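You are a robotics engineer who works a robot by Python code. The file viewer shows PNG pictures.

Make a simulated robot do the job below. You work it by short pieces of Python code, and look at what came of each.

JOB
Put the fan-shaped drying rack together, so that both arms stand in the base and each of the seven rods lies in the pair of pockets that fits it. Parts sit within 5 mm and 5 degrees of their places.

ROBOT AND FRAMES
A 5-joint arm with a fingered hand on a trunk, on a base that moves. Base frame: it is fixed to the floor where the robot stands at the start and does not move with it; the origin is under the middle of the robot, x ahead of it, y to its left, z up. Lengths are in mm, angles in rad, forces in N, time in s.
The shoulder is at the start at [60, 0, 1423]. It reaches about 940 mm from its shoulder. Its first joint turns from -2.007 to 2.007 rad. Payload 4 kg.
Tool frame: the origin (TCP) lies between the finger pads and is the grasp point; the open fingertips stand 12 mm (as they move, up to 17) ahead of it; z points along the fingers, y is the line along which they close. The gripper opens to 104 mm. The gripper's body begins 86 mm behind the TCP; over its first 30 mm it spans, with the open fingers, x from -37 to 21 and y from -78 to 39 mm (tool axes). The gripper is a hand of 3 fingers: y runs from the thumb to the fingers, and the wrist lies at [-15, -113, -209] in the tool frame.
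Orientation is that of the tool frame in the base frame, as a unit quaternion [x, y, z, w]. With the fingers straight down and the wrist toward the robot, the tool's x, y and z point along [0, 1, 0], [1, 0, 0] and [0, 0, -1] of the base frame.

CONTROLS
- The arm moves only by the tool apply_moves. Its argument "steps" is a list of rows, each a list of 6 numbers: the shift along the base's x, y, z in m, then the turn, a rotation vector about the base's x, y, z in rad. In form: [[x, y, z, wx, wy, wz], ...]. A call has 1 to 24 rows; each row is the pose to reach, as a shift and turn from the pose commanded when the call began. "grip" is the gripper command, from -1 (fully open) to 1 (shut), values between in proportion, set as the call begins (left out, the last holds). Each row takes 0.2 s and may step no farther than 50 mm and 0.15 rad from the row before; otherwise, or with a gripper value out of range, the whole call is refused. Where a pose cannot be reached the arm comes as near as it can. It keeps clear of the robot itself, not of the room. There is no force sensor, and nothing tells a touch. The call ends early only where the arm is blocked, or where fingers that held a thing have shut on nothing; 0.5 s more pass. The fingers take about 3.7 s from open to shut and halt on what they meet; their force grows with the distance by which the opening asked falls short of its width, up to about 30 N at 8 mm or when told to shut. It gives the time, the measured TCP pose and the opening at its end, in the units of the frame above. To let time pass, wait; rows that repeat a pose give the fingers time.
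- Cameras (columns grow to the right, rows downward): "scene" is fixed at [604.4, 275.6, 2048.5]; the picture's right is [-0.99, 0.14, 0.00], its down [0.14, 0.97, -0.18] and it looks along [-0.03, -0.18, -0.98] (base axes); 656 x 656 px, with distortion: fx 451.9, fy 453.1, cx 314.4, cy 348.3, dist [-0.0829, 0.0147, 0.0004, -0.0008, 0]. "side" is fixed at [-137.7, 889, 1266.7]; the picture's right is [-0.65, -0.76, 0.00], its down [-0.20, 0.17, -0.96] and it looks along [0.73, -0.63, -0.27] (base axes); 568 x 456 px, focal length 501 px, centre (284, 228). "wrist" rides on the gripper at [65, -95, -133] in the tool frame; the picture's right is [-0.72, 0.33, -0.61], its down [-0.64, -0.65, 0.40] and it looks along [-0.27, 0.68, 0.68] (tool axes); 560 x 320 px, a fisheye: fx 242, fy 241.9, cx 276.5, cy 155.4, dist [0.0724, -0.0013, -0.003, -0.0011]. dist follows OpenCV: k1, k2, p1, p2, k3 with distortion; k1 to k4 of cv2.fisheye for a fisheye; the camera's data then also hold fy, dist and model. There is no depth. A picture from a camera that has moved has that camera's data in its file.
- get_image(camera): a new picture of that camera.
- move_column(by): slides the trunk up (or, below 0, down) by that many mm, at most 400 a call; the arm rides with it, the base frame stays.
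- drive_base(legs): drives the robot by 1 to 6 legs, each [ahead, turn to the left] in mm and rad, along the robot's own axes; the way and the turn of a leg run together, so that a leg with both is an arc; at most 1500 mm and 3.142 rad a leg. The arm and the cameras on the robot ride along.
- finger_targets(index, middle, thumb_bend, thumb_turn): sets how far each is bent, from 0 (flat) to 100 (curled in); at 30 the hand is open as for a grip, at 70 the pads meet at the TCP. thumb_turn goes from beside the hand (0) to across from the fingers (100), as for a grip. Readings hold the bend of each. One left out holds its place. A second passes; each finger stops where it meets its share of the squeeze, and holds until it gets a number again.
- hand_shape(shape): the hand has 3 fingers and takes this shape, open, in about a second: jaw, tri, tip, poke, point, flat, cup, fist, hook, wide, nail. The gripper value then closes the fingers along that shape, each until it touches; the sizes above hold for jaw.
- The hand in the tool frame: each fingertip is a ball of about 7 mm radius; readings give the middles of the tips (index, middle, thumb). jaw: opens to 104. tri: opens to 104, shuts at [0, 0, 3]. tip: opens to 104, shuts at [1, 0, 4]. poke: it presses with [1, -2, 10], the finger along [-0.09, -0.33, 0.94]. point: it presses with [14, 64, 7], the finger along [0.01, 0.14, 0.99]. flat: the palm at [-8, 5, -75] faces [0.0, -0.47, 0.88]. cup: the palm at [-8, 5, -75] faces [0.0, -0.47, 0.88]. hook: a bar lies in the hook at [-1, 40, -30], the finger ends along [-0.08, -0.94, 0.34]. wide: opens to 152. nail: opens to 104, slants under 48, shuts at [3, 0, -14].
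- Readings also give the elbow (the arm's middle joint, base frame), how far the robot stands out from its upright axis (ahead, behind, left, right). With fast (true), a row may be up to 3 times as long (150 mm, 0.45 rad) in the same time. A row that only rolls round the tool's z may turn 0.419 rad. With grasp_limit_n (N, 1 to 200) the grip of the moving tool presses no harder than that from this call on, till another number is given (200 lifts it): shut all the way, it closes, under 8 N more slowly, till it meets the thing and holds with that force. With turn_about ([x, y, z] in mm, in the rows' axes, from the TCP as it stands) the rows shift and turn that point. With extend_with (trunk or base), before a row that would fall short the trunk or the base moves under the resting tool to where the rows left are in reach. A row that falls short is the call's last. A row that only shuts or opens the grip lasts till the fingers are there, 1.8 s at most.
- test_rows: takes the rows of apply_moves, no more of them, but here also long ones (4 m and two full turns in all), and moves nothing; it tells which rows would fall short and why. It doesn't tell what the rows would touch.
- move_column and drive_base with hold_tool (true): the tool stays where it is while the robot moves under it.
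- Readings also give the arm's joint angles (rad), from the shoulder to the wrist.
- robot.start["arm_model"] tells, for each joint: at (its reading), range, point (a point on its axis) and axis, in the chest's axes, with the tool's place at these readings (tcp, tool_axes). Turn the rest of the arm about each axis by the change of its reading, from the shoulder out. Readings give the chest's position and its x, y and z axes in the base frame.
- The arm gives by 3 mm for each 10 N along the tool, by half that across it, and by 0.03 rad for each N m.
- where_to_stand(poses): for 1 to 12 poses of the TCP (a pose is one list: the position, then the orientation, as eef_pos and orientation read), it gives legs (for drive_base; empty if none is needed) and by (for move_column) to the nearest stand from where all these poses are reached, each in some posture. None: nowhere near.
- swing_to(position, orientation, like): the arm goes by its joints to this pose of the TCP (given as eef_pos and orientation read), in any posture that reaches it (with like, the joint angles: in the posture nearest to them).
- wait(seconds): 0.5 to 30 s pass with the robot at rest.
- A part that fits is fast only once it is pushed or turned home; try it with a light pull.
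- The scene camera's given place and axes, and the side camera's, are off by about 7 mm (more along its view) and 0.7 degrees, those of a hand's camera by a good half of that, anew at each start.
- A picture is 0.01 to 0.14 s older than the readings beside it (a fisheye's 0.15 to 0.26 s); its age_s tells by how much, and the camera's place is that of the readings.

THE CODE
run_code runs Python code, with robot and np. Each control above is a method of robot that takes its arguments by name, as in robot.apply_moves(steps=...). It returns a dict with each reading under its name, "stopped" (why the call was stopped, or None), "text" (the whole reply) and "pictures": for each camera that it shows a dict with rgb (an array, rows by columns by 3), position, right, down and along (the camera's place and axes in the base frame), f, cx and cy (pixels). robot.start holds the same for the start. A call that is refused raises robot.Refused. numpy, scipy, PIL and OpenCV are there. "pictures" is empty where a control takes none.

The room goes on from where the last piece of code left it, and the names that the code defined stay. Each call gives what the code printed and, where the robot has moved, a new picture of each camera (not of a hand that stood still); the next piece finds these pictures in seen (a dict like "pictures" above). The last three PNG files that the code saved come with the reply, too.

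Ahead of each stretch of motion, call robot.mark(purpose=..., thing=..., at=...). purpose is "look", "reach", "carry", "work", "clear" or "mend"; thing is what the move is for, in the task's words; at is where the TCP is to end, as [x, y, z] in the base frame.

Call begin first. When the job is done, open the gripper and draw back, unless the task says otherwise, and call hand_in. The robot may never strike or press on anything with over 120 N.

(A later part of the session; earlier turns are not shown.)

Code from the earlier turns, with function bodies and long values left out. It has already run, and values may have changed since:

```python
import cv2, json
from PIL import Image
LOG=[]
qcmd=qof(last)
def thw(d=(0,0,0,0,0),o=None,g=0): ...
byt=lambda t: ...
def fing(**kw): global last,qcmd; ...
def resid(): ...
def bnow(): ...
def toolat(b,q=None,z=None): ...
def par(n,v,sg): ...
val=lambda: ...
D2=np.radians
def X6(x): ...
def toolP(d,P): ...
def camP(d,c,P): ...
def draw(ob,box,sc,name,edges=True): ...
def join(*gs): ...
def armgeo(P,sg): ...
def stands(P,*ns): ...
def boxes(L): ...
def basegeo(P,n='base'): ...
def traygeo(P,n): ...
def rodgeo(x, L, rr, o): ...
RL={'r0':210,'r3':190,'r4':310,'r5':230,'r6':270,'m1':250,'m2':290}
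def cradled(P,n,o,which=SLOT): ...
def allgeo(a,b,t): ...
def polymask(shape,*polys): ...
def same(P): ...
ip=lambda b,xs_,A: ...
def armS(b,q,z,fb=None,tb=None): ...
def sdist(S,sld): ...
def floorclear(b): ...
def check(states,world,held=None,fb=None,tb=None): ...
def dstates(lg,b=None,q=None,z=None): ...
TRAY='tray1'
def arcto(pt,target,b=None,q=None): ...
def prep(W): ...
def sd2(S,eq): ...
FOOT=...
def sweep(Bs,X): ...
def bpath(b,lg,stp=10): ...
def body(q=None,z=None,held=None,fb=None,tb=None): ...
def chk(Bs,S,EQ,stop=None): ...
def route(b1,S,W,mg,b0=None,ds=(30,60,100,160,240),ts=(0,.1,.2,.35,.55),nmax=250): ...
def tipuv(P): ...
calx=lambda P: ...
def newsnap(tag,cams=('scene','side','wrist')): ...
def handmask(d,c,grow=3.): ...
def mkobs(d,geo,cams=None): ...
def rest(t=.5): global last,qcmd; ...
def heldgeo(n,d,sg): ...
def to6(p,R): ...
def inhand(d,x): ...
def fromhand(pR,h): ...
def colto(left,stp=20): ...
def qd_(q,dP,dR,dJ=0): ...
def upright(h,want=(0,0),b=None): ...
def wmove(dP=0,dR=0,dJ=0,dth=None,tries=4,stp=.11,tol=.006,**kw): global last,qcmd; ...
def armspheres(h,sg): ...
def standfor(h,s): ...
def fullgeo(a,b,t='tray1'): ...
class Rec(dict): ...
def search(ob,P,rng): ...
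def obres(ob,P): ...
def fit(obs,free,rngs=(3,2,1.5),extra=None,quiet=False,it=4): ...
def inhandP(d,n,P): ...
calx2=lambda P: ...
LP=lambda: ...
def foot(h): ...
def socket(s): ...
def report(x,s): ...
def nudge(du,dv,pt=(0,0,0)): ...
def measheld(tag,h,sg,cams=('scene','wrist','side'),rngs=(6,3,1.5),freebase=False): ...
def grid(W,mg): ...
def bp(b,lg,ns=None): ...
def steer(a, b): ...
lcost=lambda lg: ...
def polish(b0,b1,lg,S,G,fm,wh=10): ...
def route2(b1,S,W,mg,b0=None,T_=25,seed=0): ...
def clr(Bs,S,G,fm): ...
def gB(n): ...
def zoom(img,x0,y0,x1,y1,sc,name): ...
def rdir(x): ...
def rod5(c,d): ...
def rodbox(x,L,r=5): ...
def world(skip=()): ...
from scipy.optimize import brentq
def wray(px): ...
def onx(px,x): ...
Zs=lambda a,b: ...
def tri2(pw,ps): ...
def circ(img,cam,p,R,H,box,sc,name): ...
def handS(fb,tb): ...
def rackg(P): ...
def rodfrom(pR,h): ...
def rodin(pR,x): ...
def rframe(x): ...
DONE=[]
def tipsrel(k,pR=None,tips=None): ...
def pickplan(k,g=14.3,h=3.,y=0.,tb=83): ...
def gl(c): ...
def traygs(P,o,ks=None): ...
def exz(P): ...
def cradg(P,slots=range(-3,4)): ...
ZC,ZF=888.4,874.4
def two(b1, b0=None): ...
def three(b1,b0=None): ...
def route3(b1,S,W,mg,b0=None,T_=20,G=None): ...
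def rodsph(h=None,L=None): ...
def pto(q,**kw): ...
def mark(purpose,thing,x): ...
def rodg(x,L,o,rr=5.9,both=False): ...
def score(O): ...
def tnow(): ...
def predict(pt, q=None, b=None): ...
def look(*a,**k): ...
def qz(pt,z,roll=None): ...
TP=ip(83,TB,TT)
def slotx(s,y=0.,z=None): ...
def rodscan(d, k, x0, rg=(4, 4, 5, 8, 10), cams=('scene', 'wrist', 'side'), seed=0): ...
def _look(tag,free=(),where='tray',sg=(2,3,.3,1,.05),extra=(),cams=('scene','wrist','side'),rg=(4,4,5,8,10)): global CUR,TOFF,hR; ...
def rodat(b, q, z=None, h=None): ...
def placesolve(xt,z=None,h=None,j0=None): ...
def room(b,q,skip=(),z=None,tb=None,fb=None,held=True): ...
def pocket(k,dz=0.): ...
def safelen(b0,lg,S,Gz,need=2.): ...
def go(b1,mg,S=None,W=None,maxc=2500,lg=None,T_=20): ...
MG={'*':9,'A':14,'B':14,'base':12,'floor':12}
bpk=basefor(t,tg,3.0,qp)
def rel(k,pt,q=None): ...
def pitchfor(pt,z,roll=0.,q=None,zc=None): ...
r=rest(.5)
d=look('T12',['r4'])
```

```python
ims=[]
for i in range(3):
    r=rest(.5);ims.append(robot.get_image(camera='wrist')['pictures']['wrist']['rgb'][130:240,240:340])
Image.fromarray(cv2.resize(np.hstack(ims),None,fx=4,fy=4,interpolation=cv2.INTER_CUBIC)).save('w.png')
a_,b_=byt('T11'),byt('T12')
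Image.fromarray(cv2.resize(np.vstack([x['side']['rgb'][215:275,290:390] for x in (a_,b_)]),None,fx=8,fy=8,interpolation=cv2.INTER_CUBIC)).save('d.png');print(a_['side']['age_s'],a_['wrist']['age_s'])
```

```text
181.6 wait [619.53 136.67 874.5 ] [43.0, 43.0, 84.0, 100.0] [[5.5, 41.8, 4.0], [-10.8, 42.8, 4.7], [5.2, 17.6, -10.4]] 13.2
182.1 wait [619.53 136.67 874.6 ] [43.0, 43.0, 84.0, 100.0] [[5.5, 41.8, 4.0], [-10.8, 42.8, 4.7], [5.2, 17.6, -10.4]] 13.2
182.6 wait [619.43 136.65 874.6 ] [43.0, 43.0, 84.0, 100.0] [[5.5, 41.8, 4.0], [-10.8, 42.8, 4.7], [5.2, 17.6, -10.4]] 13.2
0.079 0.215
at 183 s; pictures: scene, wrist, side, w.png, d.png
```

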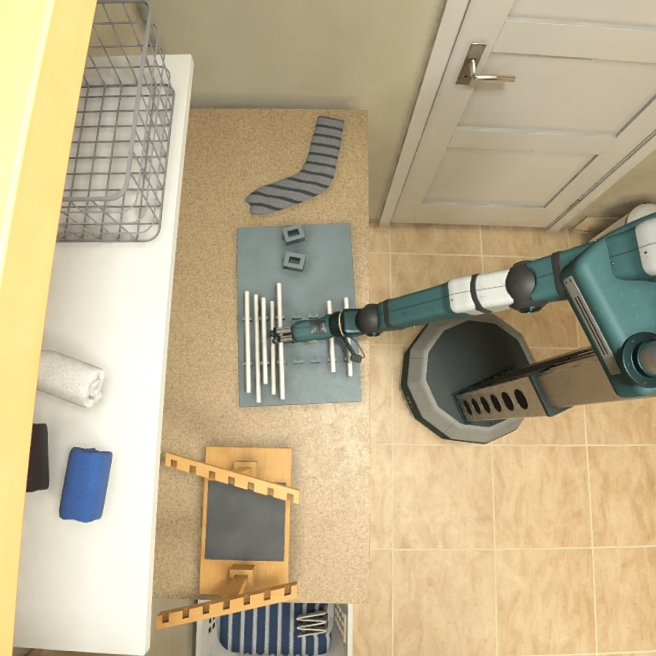

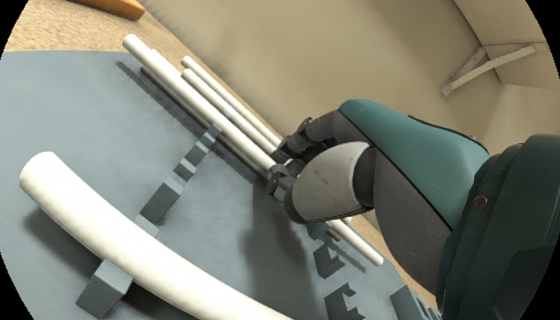

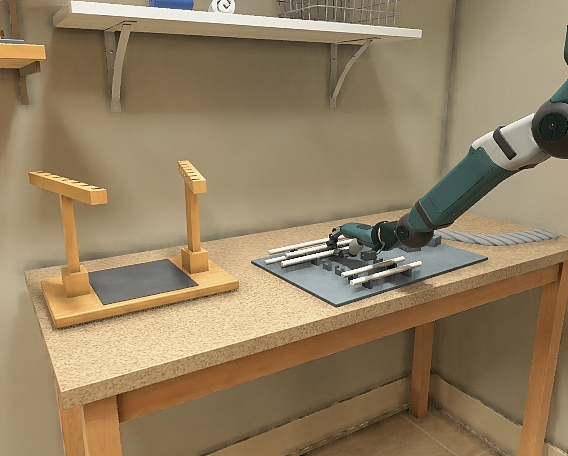

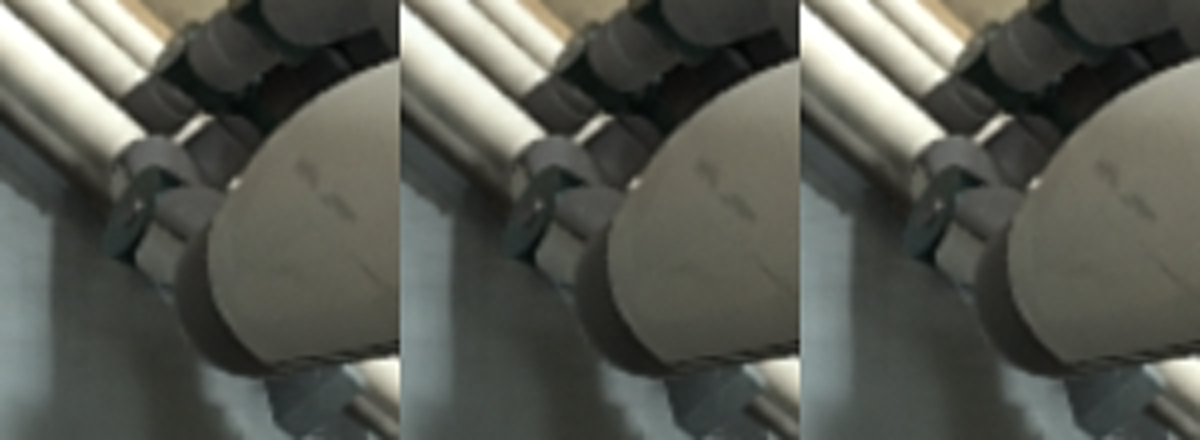

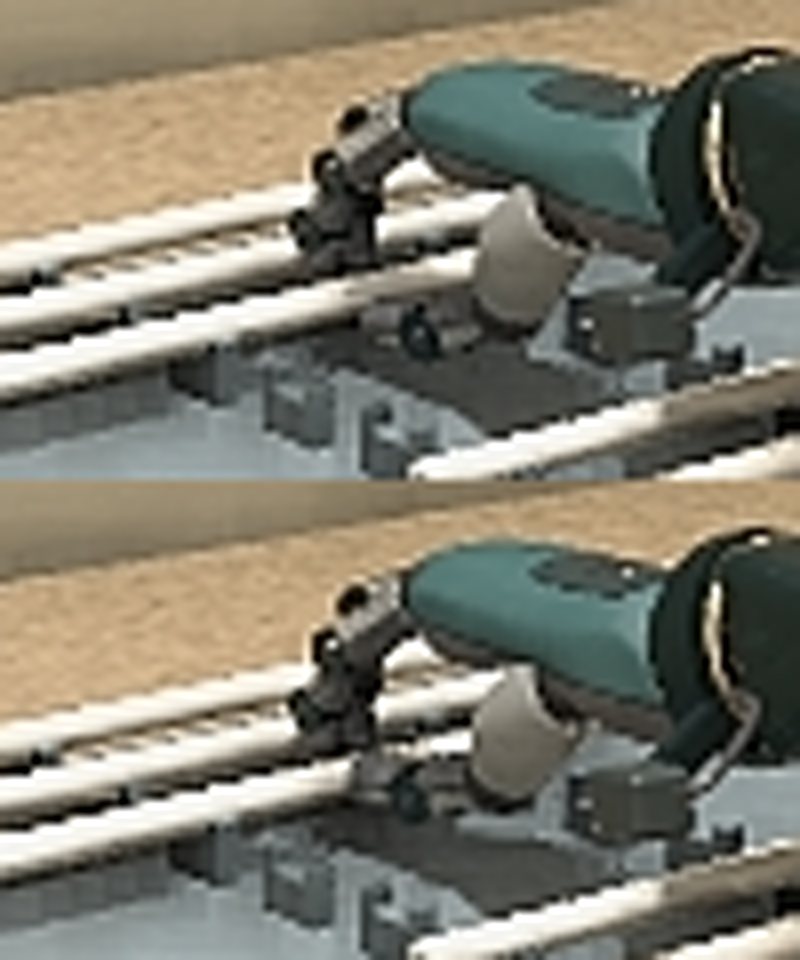

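```python
fing(thumb_bend=80)
par('r4',[643.3,138.9,ZC,3.45,0],[2,3,.3,1,.05])
e=rel('r4',last['fingertips'][2]);print(e)
gap=-e[0]-np.sqrt(13.3**2-e[2]**2)+.7;print(gap)
if gap>.8: nudge(gap,0,TP)
print(tipsrel('r4'))
```

```text
183.5 fing {'thumb_bend': 80} None [43.0, 43.0, 82.0, 100.0] [[5.5, 41.8, 4.0], [-10.8, 42.8, 4.7], [2.8, 11.0, -4.6]] 17.0
[-17.95   2.08  -4.  ]
5.960328130785945
184.9 drive [[15.204, 0.019]] [] base [-104.3   123.19  -65.44] err [ 1.24  0.08 -0.03] tcp [625.11 135.36 876.4 ] [-1.216, 2.314, 0.04, -0.412, 0.002]
[[ 20.56   4.12   6.22]
 [ 21.99 -12.16   6.12]
 [ -9.87   2.93   3.73]]
at 185 s; pictures: scene, wrist, side
```

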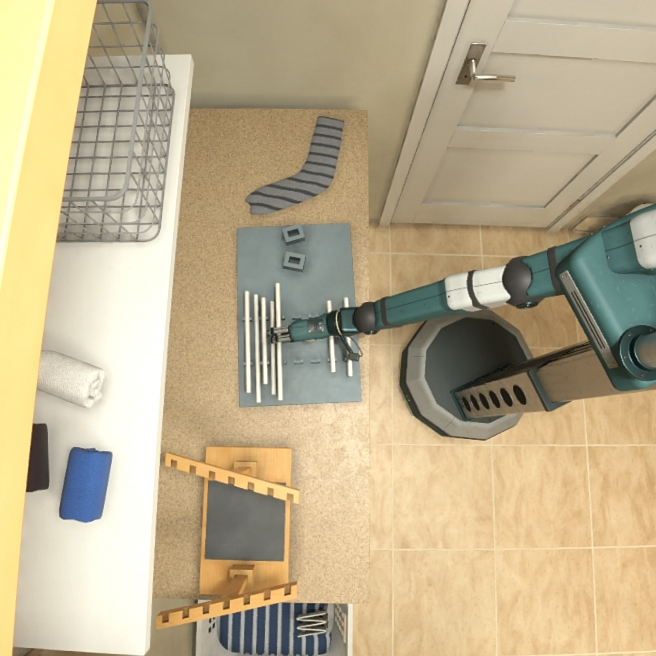

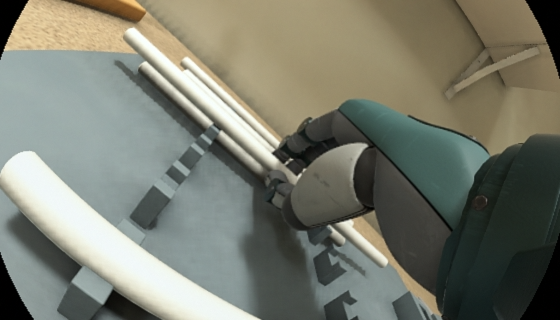

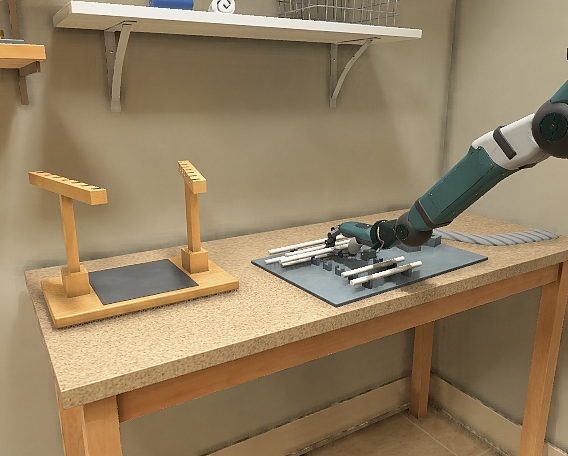

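```python
print(last['bend'],last['fingertips'])
HELD='r4';hR=rodin(toolat(bnow()),val()['r4']+[4,0,4,0,0])
d=look('T13');print(tipsrel('r4',tnow()));draw(d['O'][1],(110,20,400,280),4,'w.png');draw(d['O'][0],(232,275,375,412),6,'s.png')
```

```text
[43.0, 43.0, 86.0, 100.0] [[5.5, 41.8, 4.0], [-10.8, 42.8, 4.7], [4.7, 14.6, -9.9]]
T13 t [-0.2   0.91  0.4   0.06  0.05  0.04] (344, 463) 74 res [0.17, 0.2] {'r4': [645.88, 141.27, 892.89, 3.25, 0.44]}
 in hand [ 3.85 26.64 -2.78] [0.96 0.3 ] [[5.5, 41.8, 4.0], [-10.8, 42.8, 4.7], [4.7, 14.6, -9.9]]
[[ 16.43   1.94   2.18]
 [ 17.93 -14.34   2.17]
 [-14.     0.61  -0.25]]
at 186 s; pictures: w.png, s.png
```

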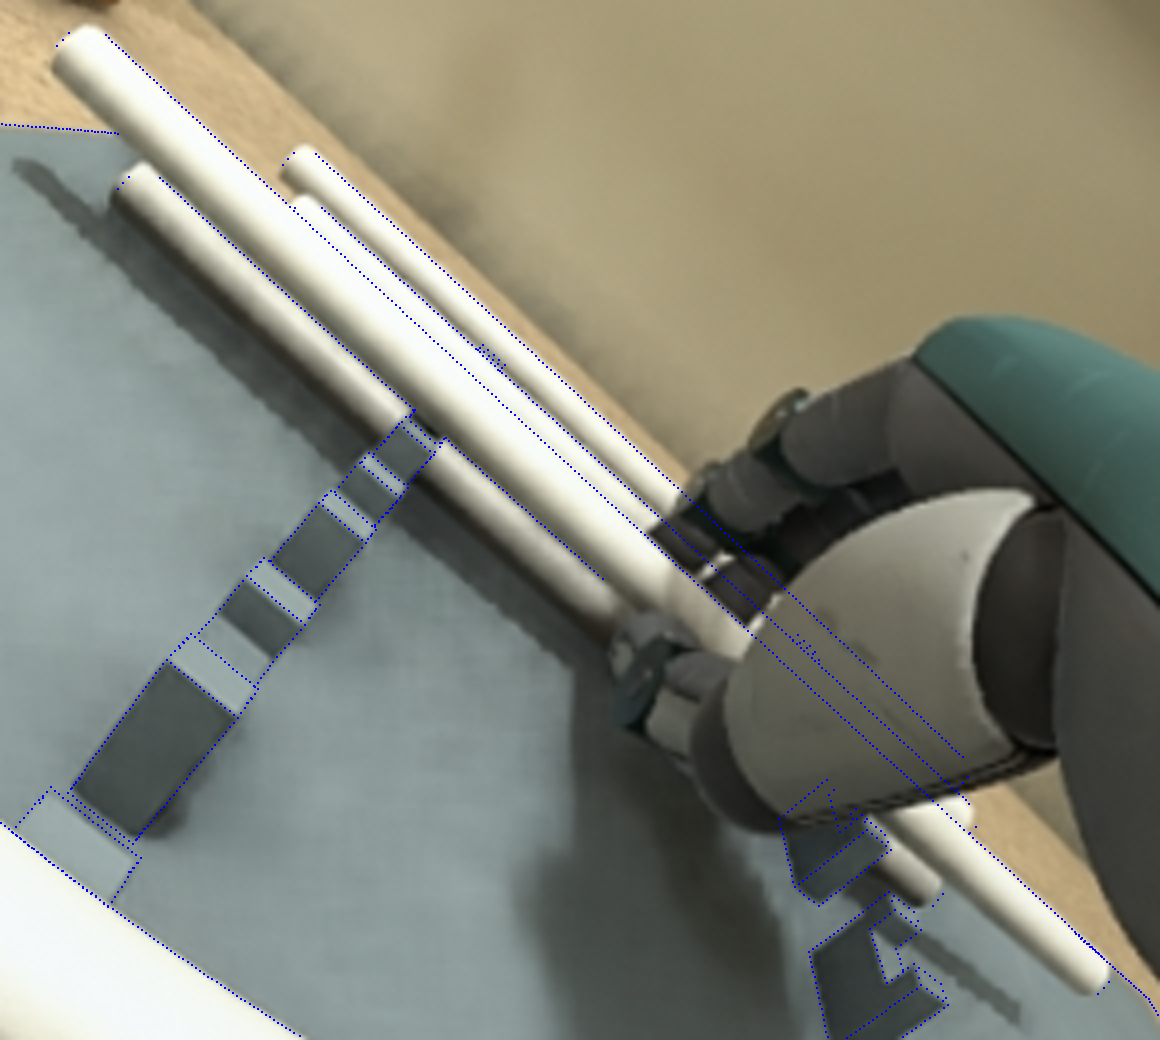

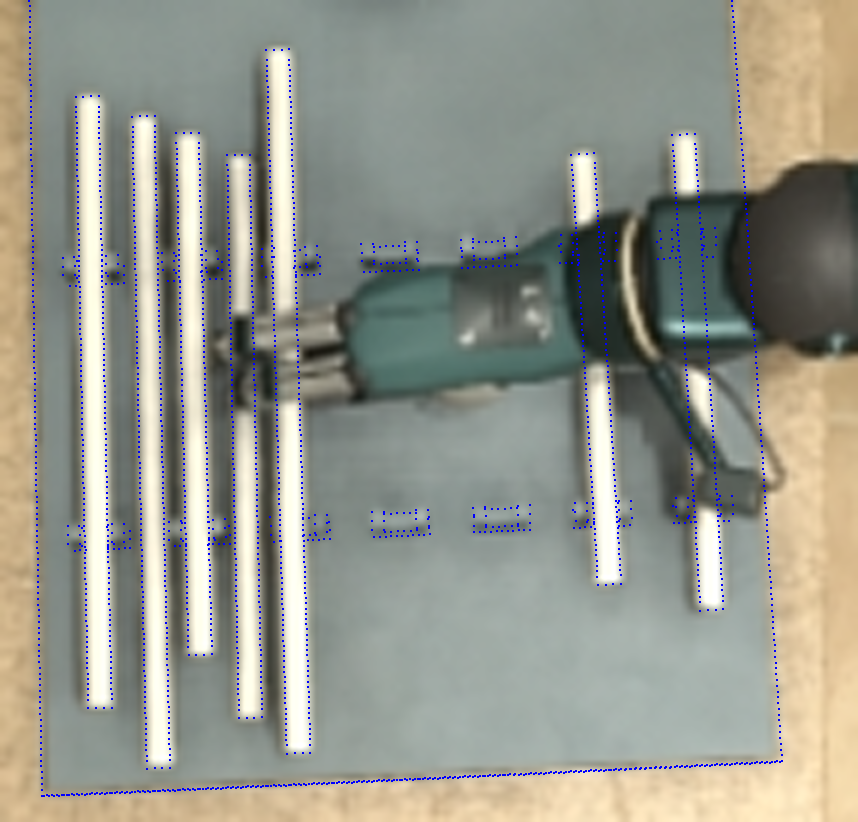

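```python
nudge(-3.2,0,TP);print(last['bend'],last['fingertips'])
fing(index=54,middle=53)
hR=rodin(toolat(bnow()),np.array([643.3,141,ZC+1,3.4,0]))
d=look('T14');print(tipsrel('r4',tnow()));draw(d['O'][1],(110,20,400,280),4,'w.png')
```

```text
186.5 drive [[-8.163, -0.01]] [] base [-107.16  129.51  -66.03] err [ 0.49 -1.12 -0.02] tcp [623.52 134.59 875.9 ] [-1.216, 2.314, 0.04, -0.412, 0.002]
[43.0, 43.0, 81.0, 100.0] [[5.5, 41.8, 4.0], [-10.8, 42.8, 4.7], [3.7, 11.3, -6.0]]
187.6 fing {'index': 54, 'middle': 53} None [55.0, 54.0, 80.0, 100.0] [[5.6, 27.2, 4.0], [-10.7, 27.6, 5.5], [3.2, 6.8, -4.0]] 6.3
T14 t [ 1.2  -0.07  0.47 -0.   -0.06 -0.07] (364, 466) 79 res [0.47, 0.2] {'r4': [641.19, 139.66, 888.94, 3.49, 0.04]}
 in hand [ 2.5  18.61  0.39] [0.03 0.07] [[5.6, 27.2, 4.0], [-10.7, 27.6, 5.5], [3.2, 6.8, -4.0]]
[[  9.2    3.11   1.49]
 [ 10.35 -13.19   0.41]
 [-12.34   0.69  -2.53]]
at 188 s; pictures: scene, wrist, side, w.png
```

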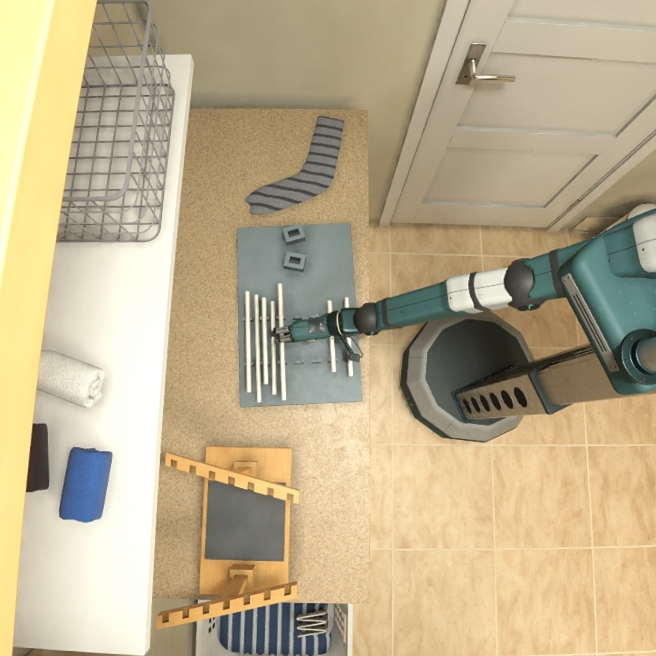

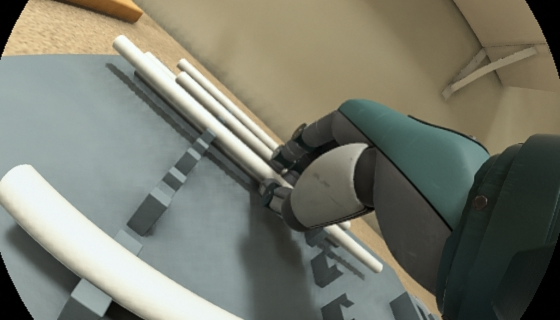

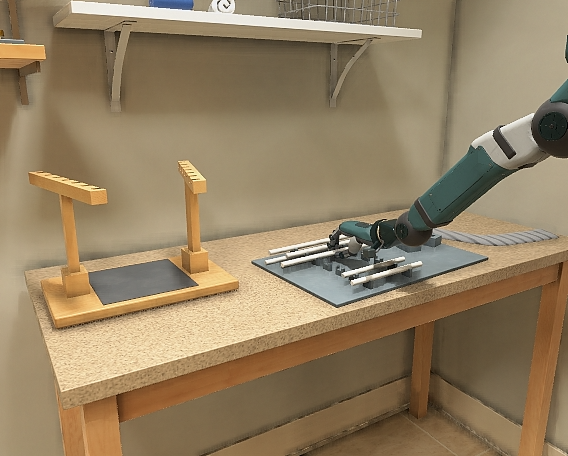

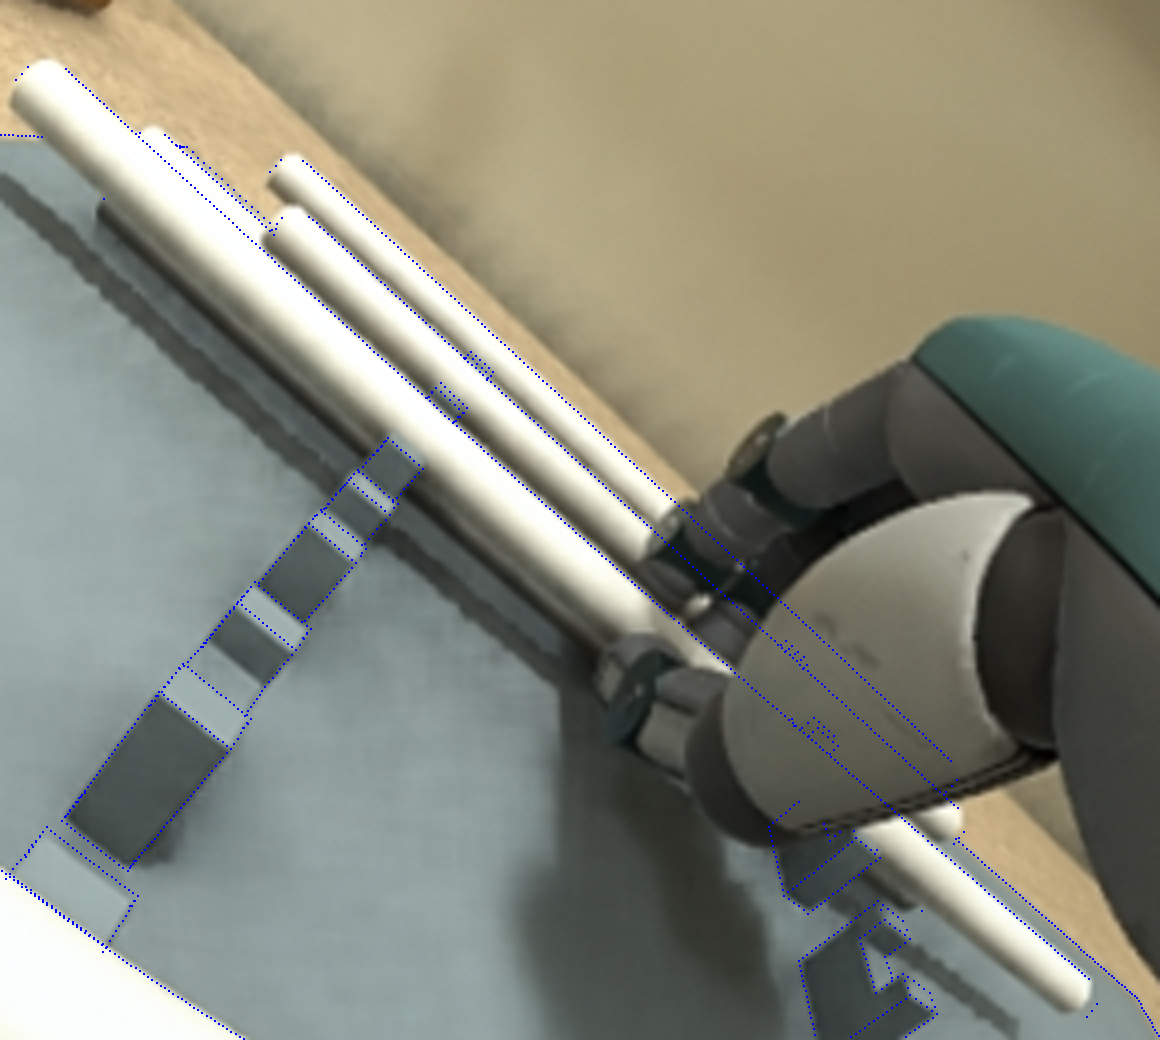

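```python
def retray(d):
    # the tray and what lies on it, as one body, in the scene picture
    P0=val();ks=[k for k in RL if k!=HELD and k not in DONE];t0_=X6(P0[TRAY]);hs={k:rodin(t0_,P0[k]) for k in ks};par(TRAY,P0[TRAY],[3,3,.01,.001,.001,1])
    def g(P,o):
        a=join(traygeo(P,TRAY),cradg(P),*[rodg(rodfrom(X6(P[TRAY]),hs[k]),RL[k],o) for k in ks]);return (a[0],a[1]+[rodbox(rodfrom(toolP(d,P),hR),RL[HELD]+6,9)]) if HELD else a
    fit(mkobs(d,g,('scene',)),[TRAY],(2,1.2),quiet=True);P=val();print('tray moved',(P[TRAY]-P0[TRAY])[[0,1,5]])
    for k in ks: par(k,rodfrom(X6(P[TRAY]),hs[k]),[2,3,.3,1,.05])
mark('carry','longest rod',pocket(3))
pto(qz(hR[0],ZC+50),stp=.08);rest(.5)
retray(newsnap('T15a'))
d=look('T15');print(tipsrel('r4',tnow()));draw(d['O'][1],(110,20,400,280),4,'w.png')
```

```text
189.0 wmove 3 / 3 (-1, 3) ok [-1.216, 2.314, 0.04, -0.628, -0.002] tcp [643.27 136.52 923.  ]
189.5 wait [643.17 136.51 923.  ] [55.0, 54.0, 78.0, 100.0] [[6.9, 26.0, 4.7], [-10.6, 28.4, 3.6], [2.2, 4.7, -2.9]] 7.9
tray moved [-1.64 -0.07  0.11]
T15 t [ 0.19  0.57  0.4  -0.02 -0.08 -0.09] (434, 569) 52 res [0.14, 0.16] {'r4': [654.59, 141.24, 936.7, 10.95, -4.18]}
 in hand [ 3.24 18.36 -1.44] [-8.07 -2.19] [[6.9, 26.0, 4.7], [-10.6, 28.4, 3.6], [2.2, 4.7, -2.9]]
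[[ 10.15   2.31   1.06]
 [  8.86 -15.3    2.29]
 [-10.88   0.95  -8.4 ]]
at 189 s; pictures: scene, wrist, side, w.png
```

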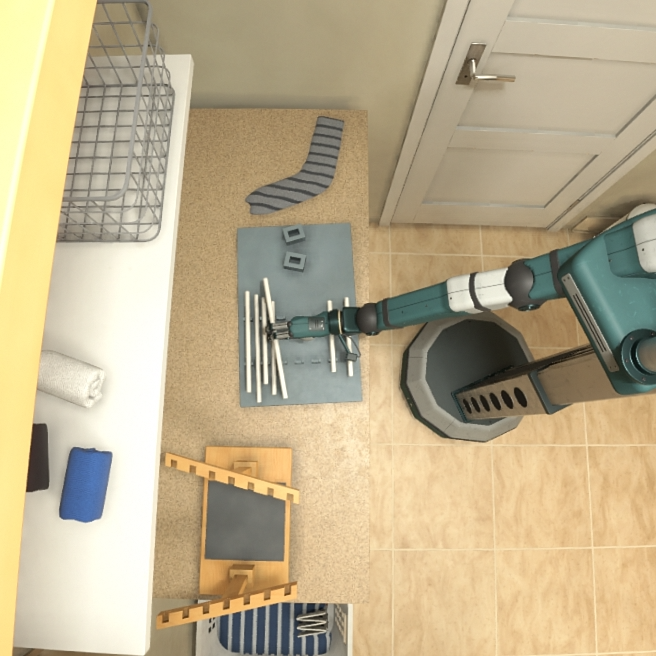

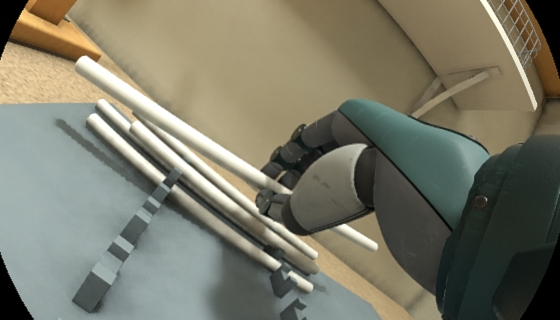

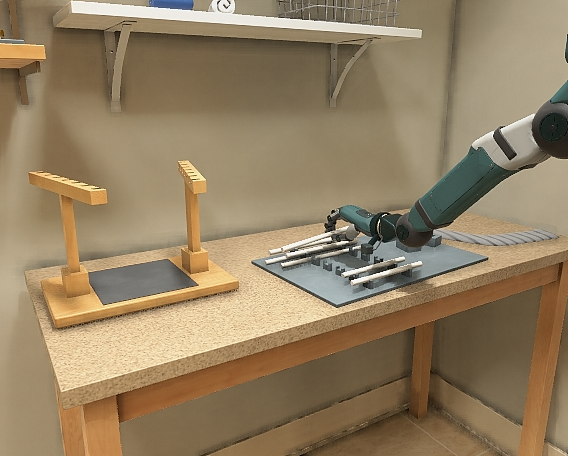

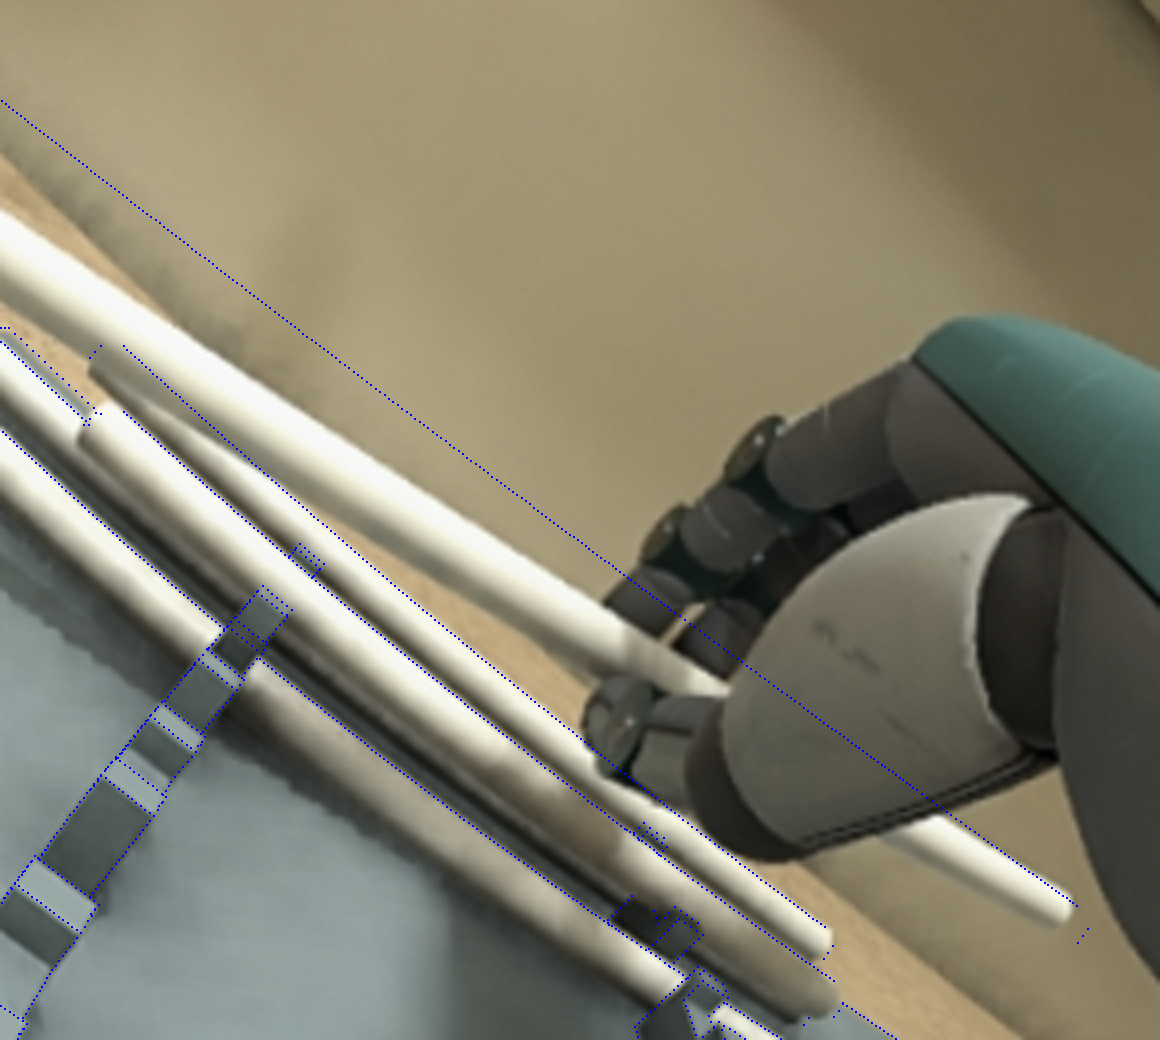

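```python
hR=(np.array([3,15.5,.5]),np.array([1,-.22,0])/np.hypot(1,.22))
d=look('T16',rg=(4,4,5,8,8));print(tipsrel('r4',tnow()));draw(d['O'][1],(60,20,400,280),3,'w.png');draw(d['O'][0],(232,265,375,412),6,'s.png')
P=val();circ(d['wrist']['rgb'],camP(d,'wrist',P),*tnow(),[[*t,r_] for t,r_ in zip(last['fingertips'],(7,7,7.4))],(235,115,345,245),8,'w2.png')
```

```text
T16 t [ 0.18  0.56  0.4  -0.02 -0.1  -0.1 ] (422, 552) 55 res [0.15, 0.14] {'r4': [654.45, 143.36, 929.67, 10.82, -7.23]}
 in hand [ 5.39 13.48  3.6 ] [-10.06   0.09] [[6.9, 26.0, 4.7], [-10.6, 28.4, 3.6], [2.2, 4.7, -2.9]]
[[  9.87  -0.71   7.89]
 [  8.62 -18.36   8.18]
 [-11.14  -1.61  -1.65]]
at 189 s; pictures: w.png, s.png, w2.png
```

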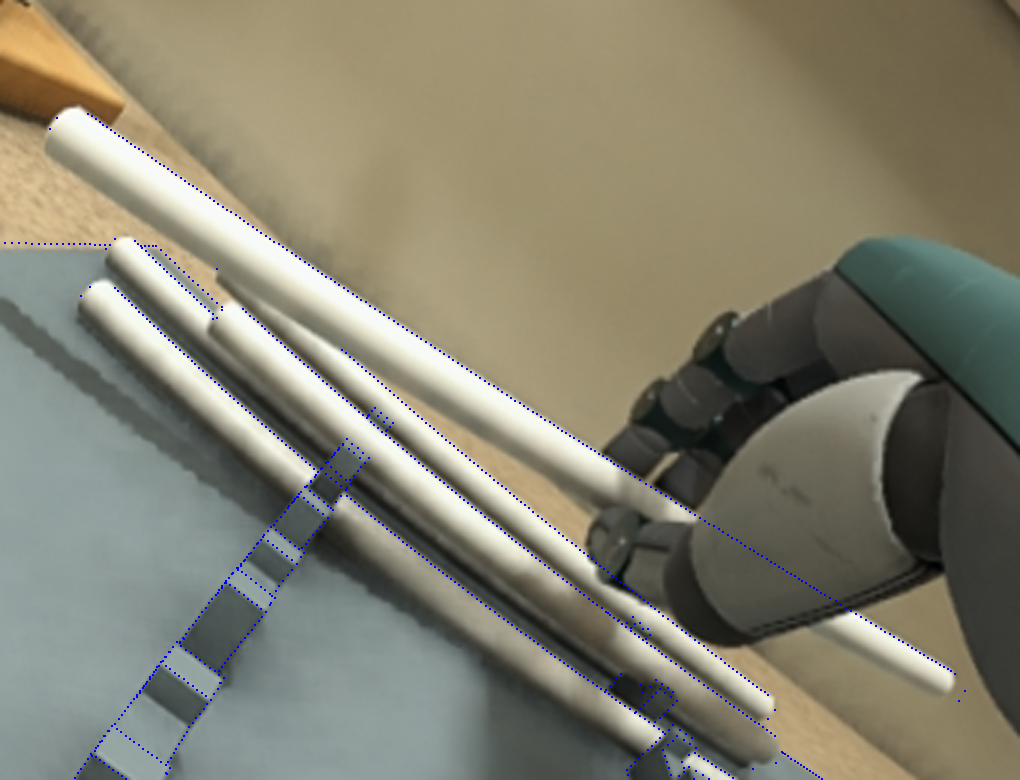

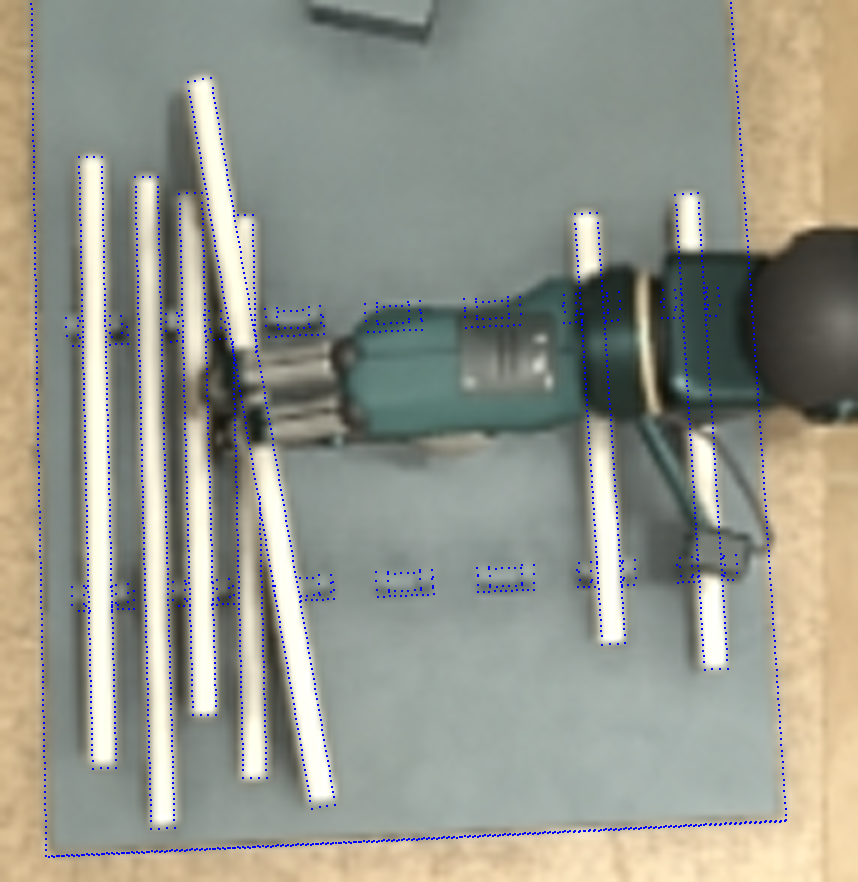

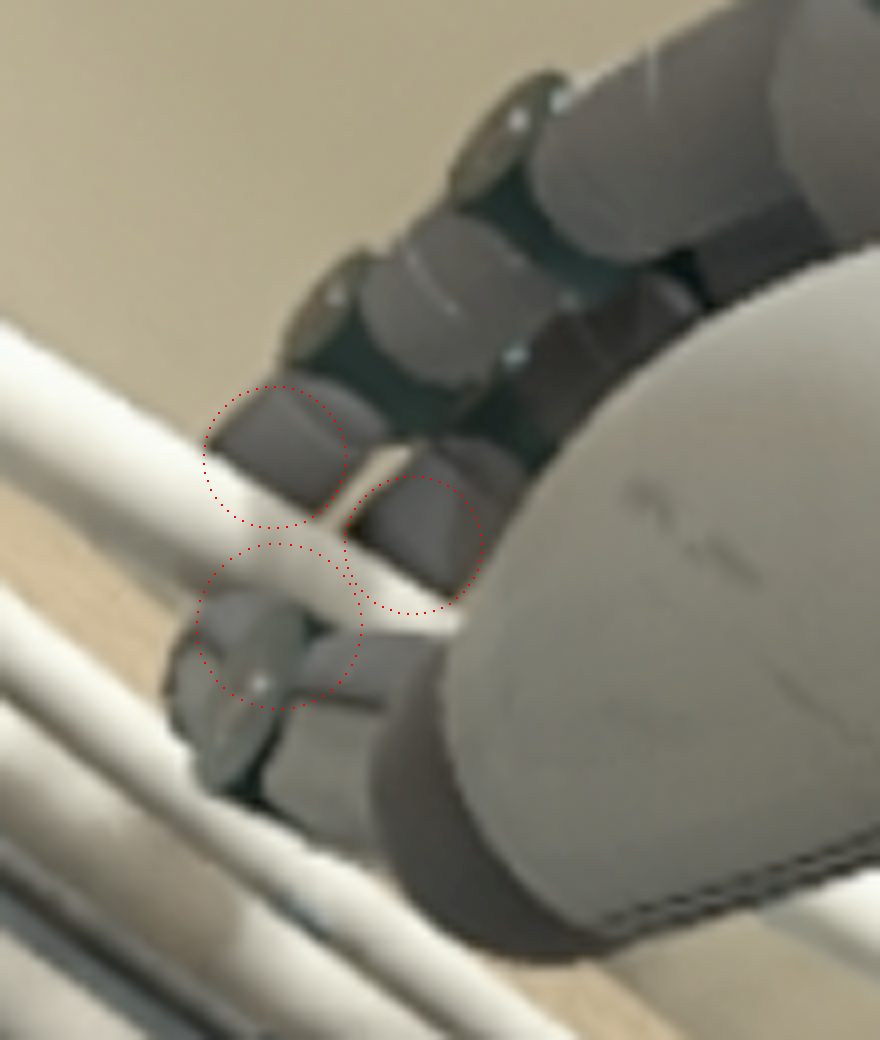

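```python
ims=[]
for i in range(6):
    r=rest(.5);ims.append(robot.get_image(camera='wrist')['pictures']['wrist']['rgb'][120:260,200:390])
Image.fromarray(cv2.resize(np.vstack([np.hstack(ims[:3]),np.hstack(ims[3:])]),None,fx=2.4,fy=2.4,interpolation=cv2.INTER_CUBIC)).save('w.png')
d=look('T17')
```

```text
190.0 wait [643.07 136.49 923.1 ] [55.0, 54.0, 78.0, 100.0] [[6.7, 26.8, 3.6], [-10.6, 28.4, 3.6], [2.1, 5.9, -2.7]] 7.8
190.5 wait [643.07 136.49 923.  ] [55.0, 54.0, 77.0, 100.0] [[7.7, 26.0, 4.4], [-10.6, 28.4, 3.6], [2.7, 5.1, -1.4]] 7.7
191.0 wait [643.07 136.49 923.  ] [55.0, 54.0, 77.0, 100.0] [[7.7, 26.0, 4.4], [-10.6, 28.4, 3.6], [2.7, 5.1, -1.4]] 7.7
191.5 wait [643.07 136.49 923.  ] [55.0, 54.0, 77.0, 100.0] [[7.7, 26.0, 4.4], [-10.6, 28.4, 3.6], [2.7, 5.1, -1.4]] 7.7
192.0 wait [643.07 136.49 923.  ] [55.0, 54.0, 77.0, 100.0] [[7.7, 26.0, 4.4], [-10.6, 28.4, 3.6], [2.7, 5.1, -1.4]] 7.7
192.5 wait [643.07 136.49 923.  ] [55.0, 54.0, 77.0, 100.0] [[7.7, 26.0, 4.4], [-10.6, 28.4, 3.6], [2.7, 5.1, -1.4]] 7.7
T17 t [-0.23  0.67  0.47 -0.01 -0.05 -0.01] (457, 570) 75 res [0.15, 0.14] {'r4': [656.45, 141.1, 933.16, 6.25, -1.93]}
 in hand [ 2.87 17.48  2.74] [-3.11 -0.5 ] [[7.7, 26.0, 4.4], [-10.6, 28.4, 3.6], [2.7, 5.1, -1.4]]
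at 193 s; pictures: scene, wrist, side, w.png
```

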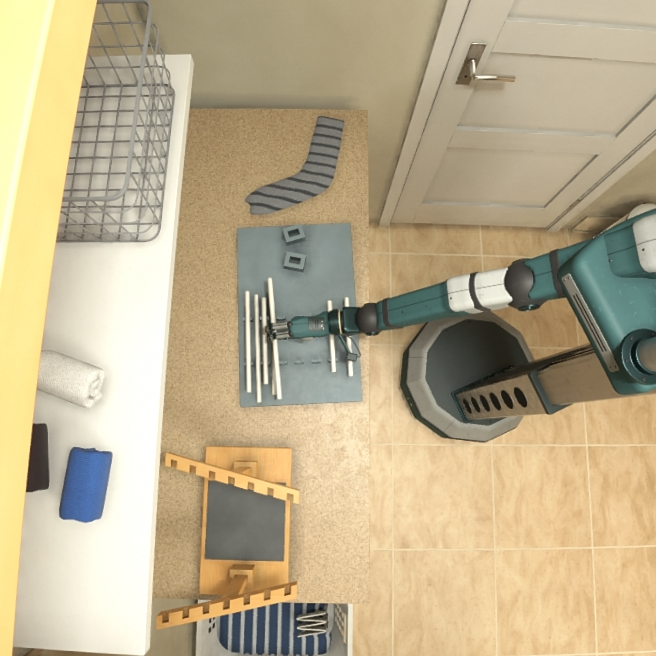

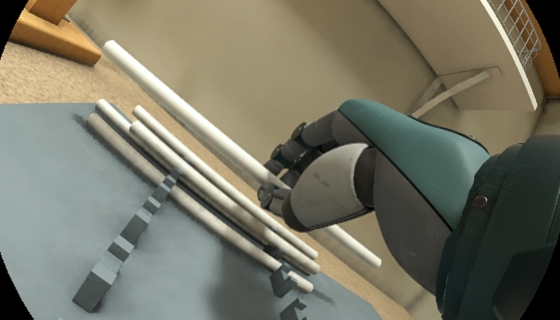

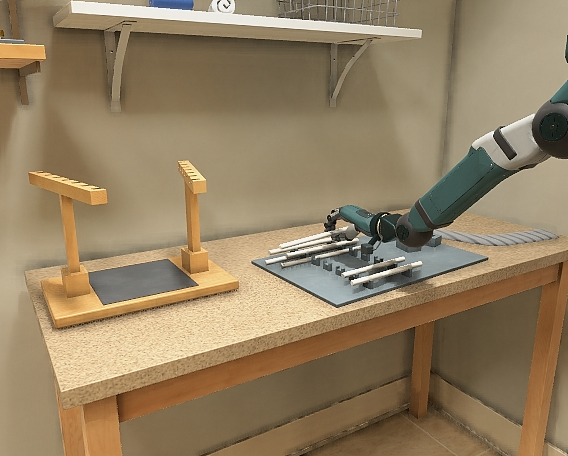

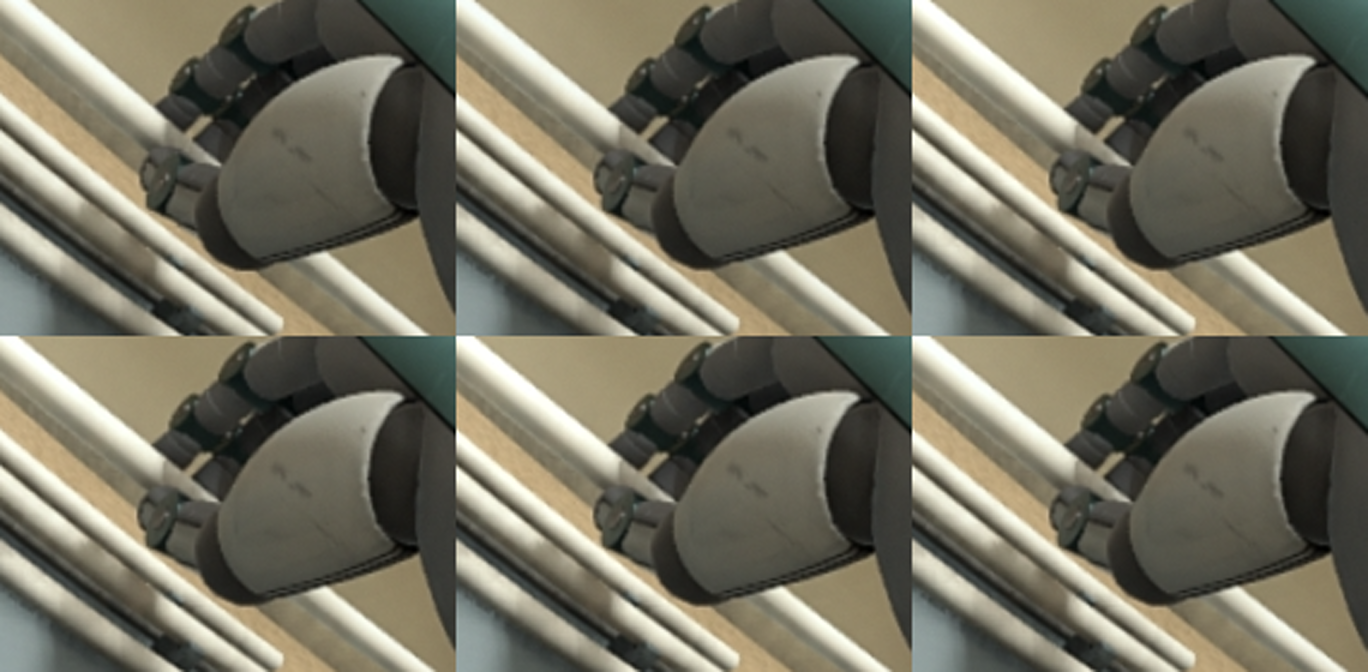

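```python
def settle(n=4):
    for i in range(n):
        a=last['fingertips'];p=np.array(last['eef_pos']);rest(.5)
        if last['fingertips']==a and np.linalg.norm(p-last['eef_pos'])<.5: break
for dv in (0,):
    b1,q1=placesolve(pocket(3));print(b1,q1.round(3).tolist(),room(b1,q1,held=False))
for sk in (0,3):
    h_=(hR[0],np.array([np.cos(D2(sk)),np.sin(D2(sk)),hR[1][2]]));b_,q_=placesolve(pocket(3),h=h_);print(sk,b_,room(b_,q_,held=False))
print(FOOT[-12:],[ (l['stands out']) for l in LOG[-3:]])
zoom(byt('B12')['scene']['rgb'],340,450,540,656,5,'s.png');zoom(seen['scene']['rgb'],385,300,550,460,6,'s2.png')
```

```text
[ 96.42 669.11 -72.65] [-1.216, 2.316, 0.04, -1.311, 0.062] {'floor': 5.0, 'A': 26.7, 'B': 32.4}
0 [ 94.   642.33 -70.48] {'floor': 13.3, 'A': 32.4, 'B': 25.6}
3 [ 92.57 616.4  -68.39] {'floor': 27.1, 'A': 38.0, 'B': 19.4}
[[ 293.35  -39.51]
 [ 296.     -0.05]
 [ -90.   -326.  ]
 [ -90.    326.  ]
 [ -45.   -326.  ]
 [ -45.    326.  ]
 [   0.   -326.  ]
 [   0.    326.  ]
 [  45.   -326.  ]
 [  45.    326.  ]
 [  90.   -326.  ]
 [  90.    326.  ]] [[330.0, 286.0, 722.0, 326.0], [330.0, 286.0, 722.0, 326.0], [330.0, 286.0, 722.0, 326.0]]
at 193 s; pictures: s.png, s2.png
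```

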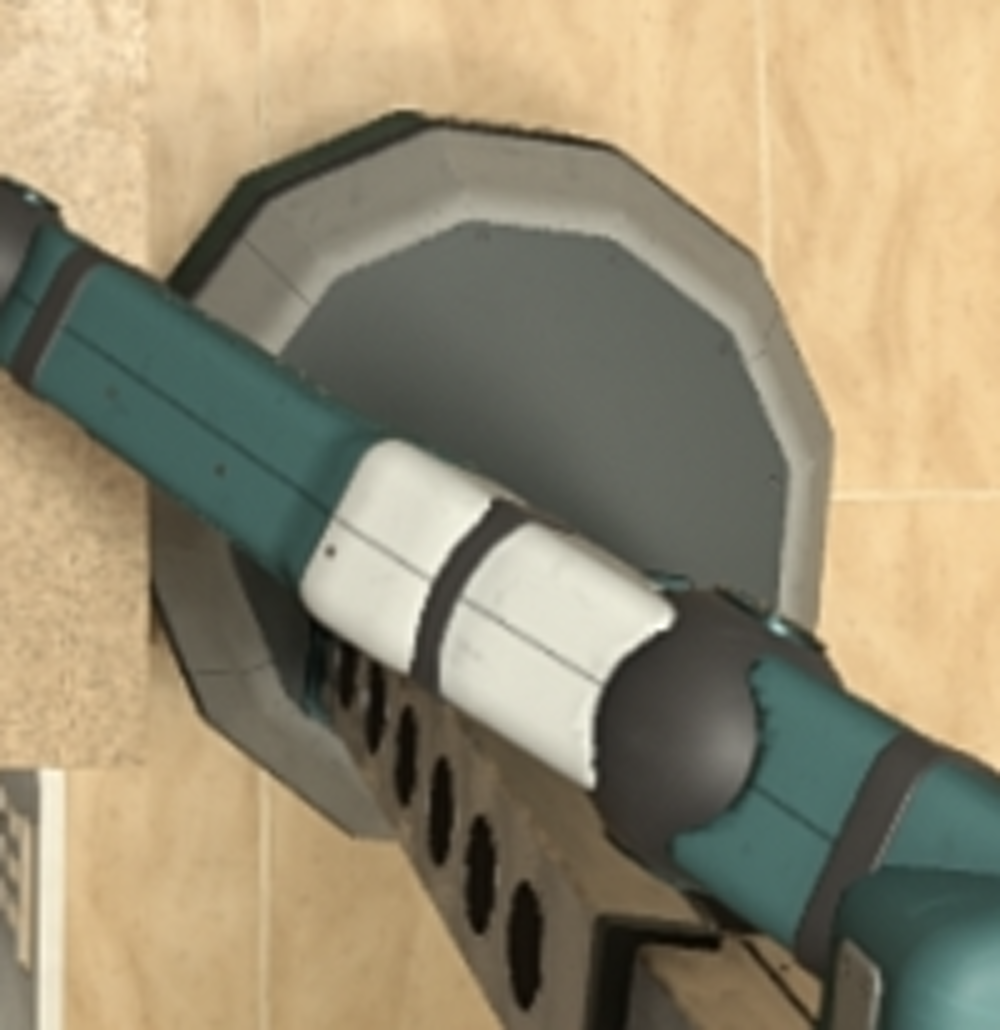

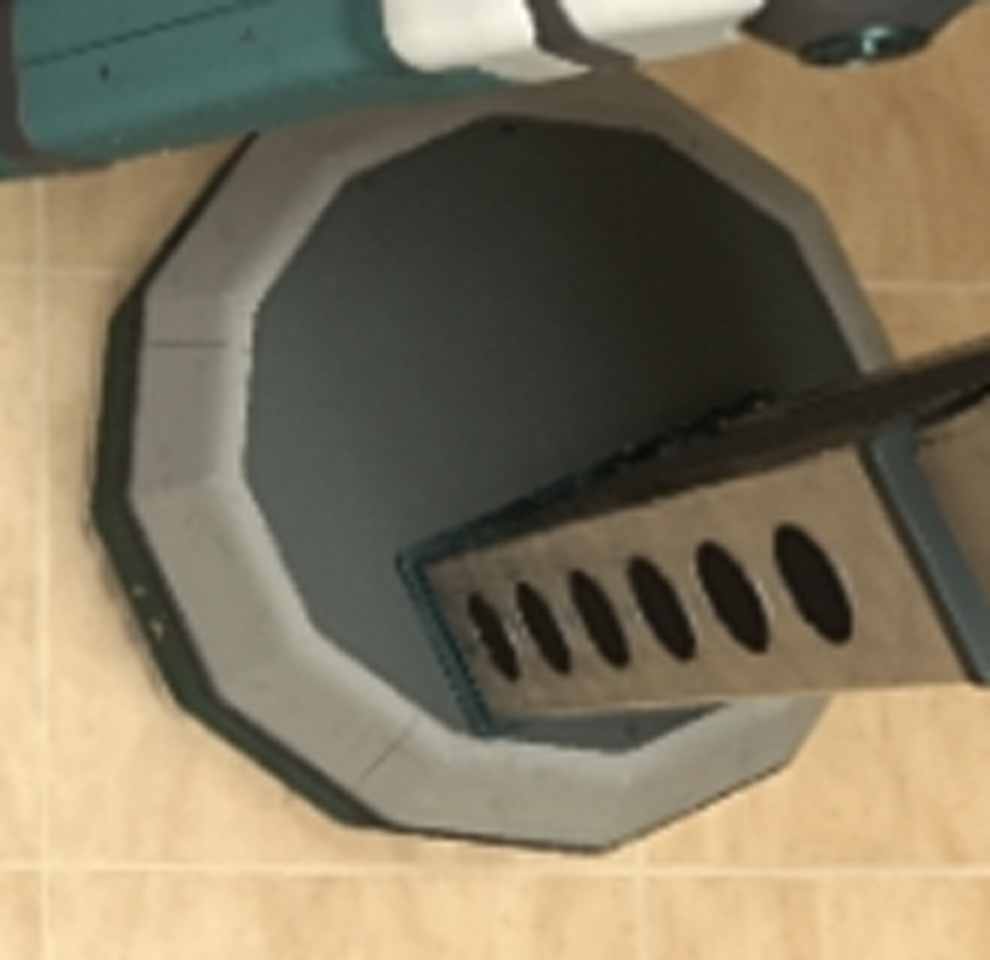

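```python
qu=q1.copy();qu[3]=-1.95
pto(qu,stp=.12);settle()
d=look('U1',where='rack');draw(d['O'][1],(40,0,440,320),3,'w.png')
```

```text
195.7 wmove 12 / 12 (-7, 3) ok [-1.215, 2.313, 0.044, -1.95, 0.068] tcp [ 540.54  132.58 1197.5 ]
196.2 wait [ 540.85  132.53 1197.3 ] [55.0, 54.0, 77.0, 100.0] [[7.7, 26.0, 4.4], [-10.6, 28.4, 3.6], [2.7, 5.1, -1.4]] 7.7
U1 t [ 1.24  0.18 -0.45  0.02  0.01  0.01] (0, 0) 80 res [0.12, 0.1] {'r4': [535.06, 134.82, 1213.09, 6.09, -1.4]}
 in hand [ 3.75 18.02  3.11] [-3.16 -0.52] [[7.7, 26.0, 4.4], [-10.6, 28.4, 3.6], [2.7, 5.1, -1.4]]
at 196 s; pictures: scene, wrist, side, w.png
```

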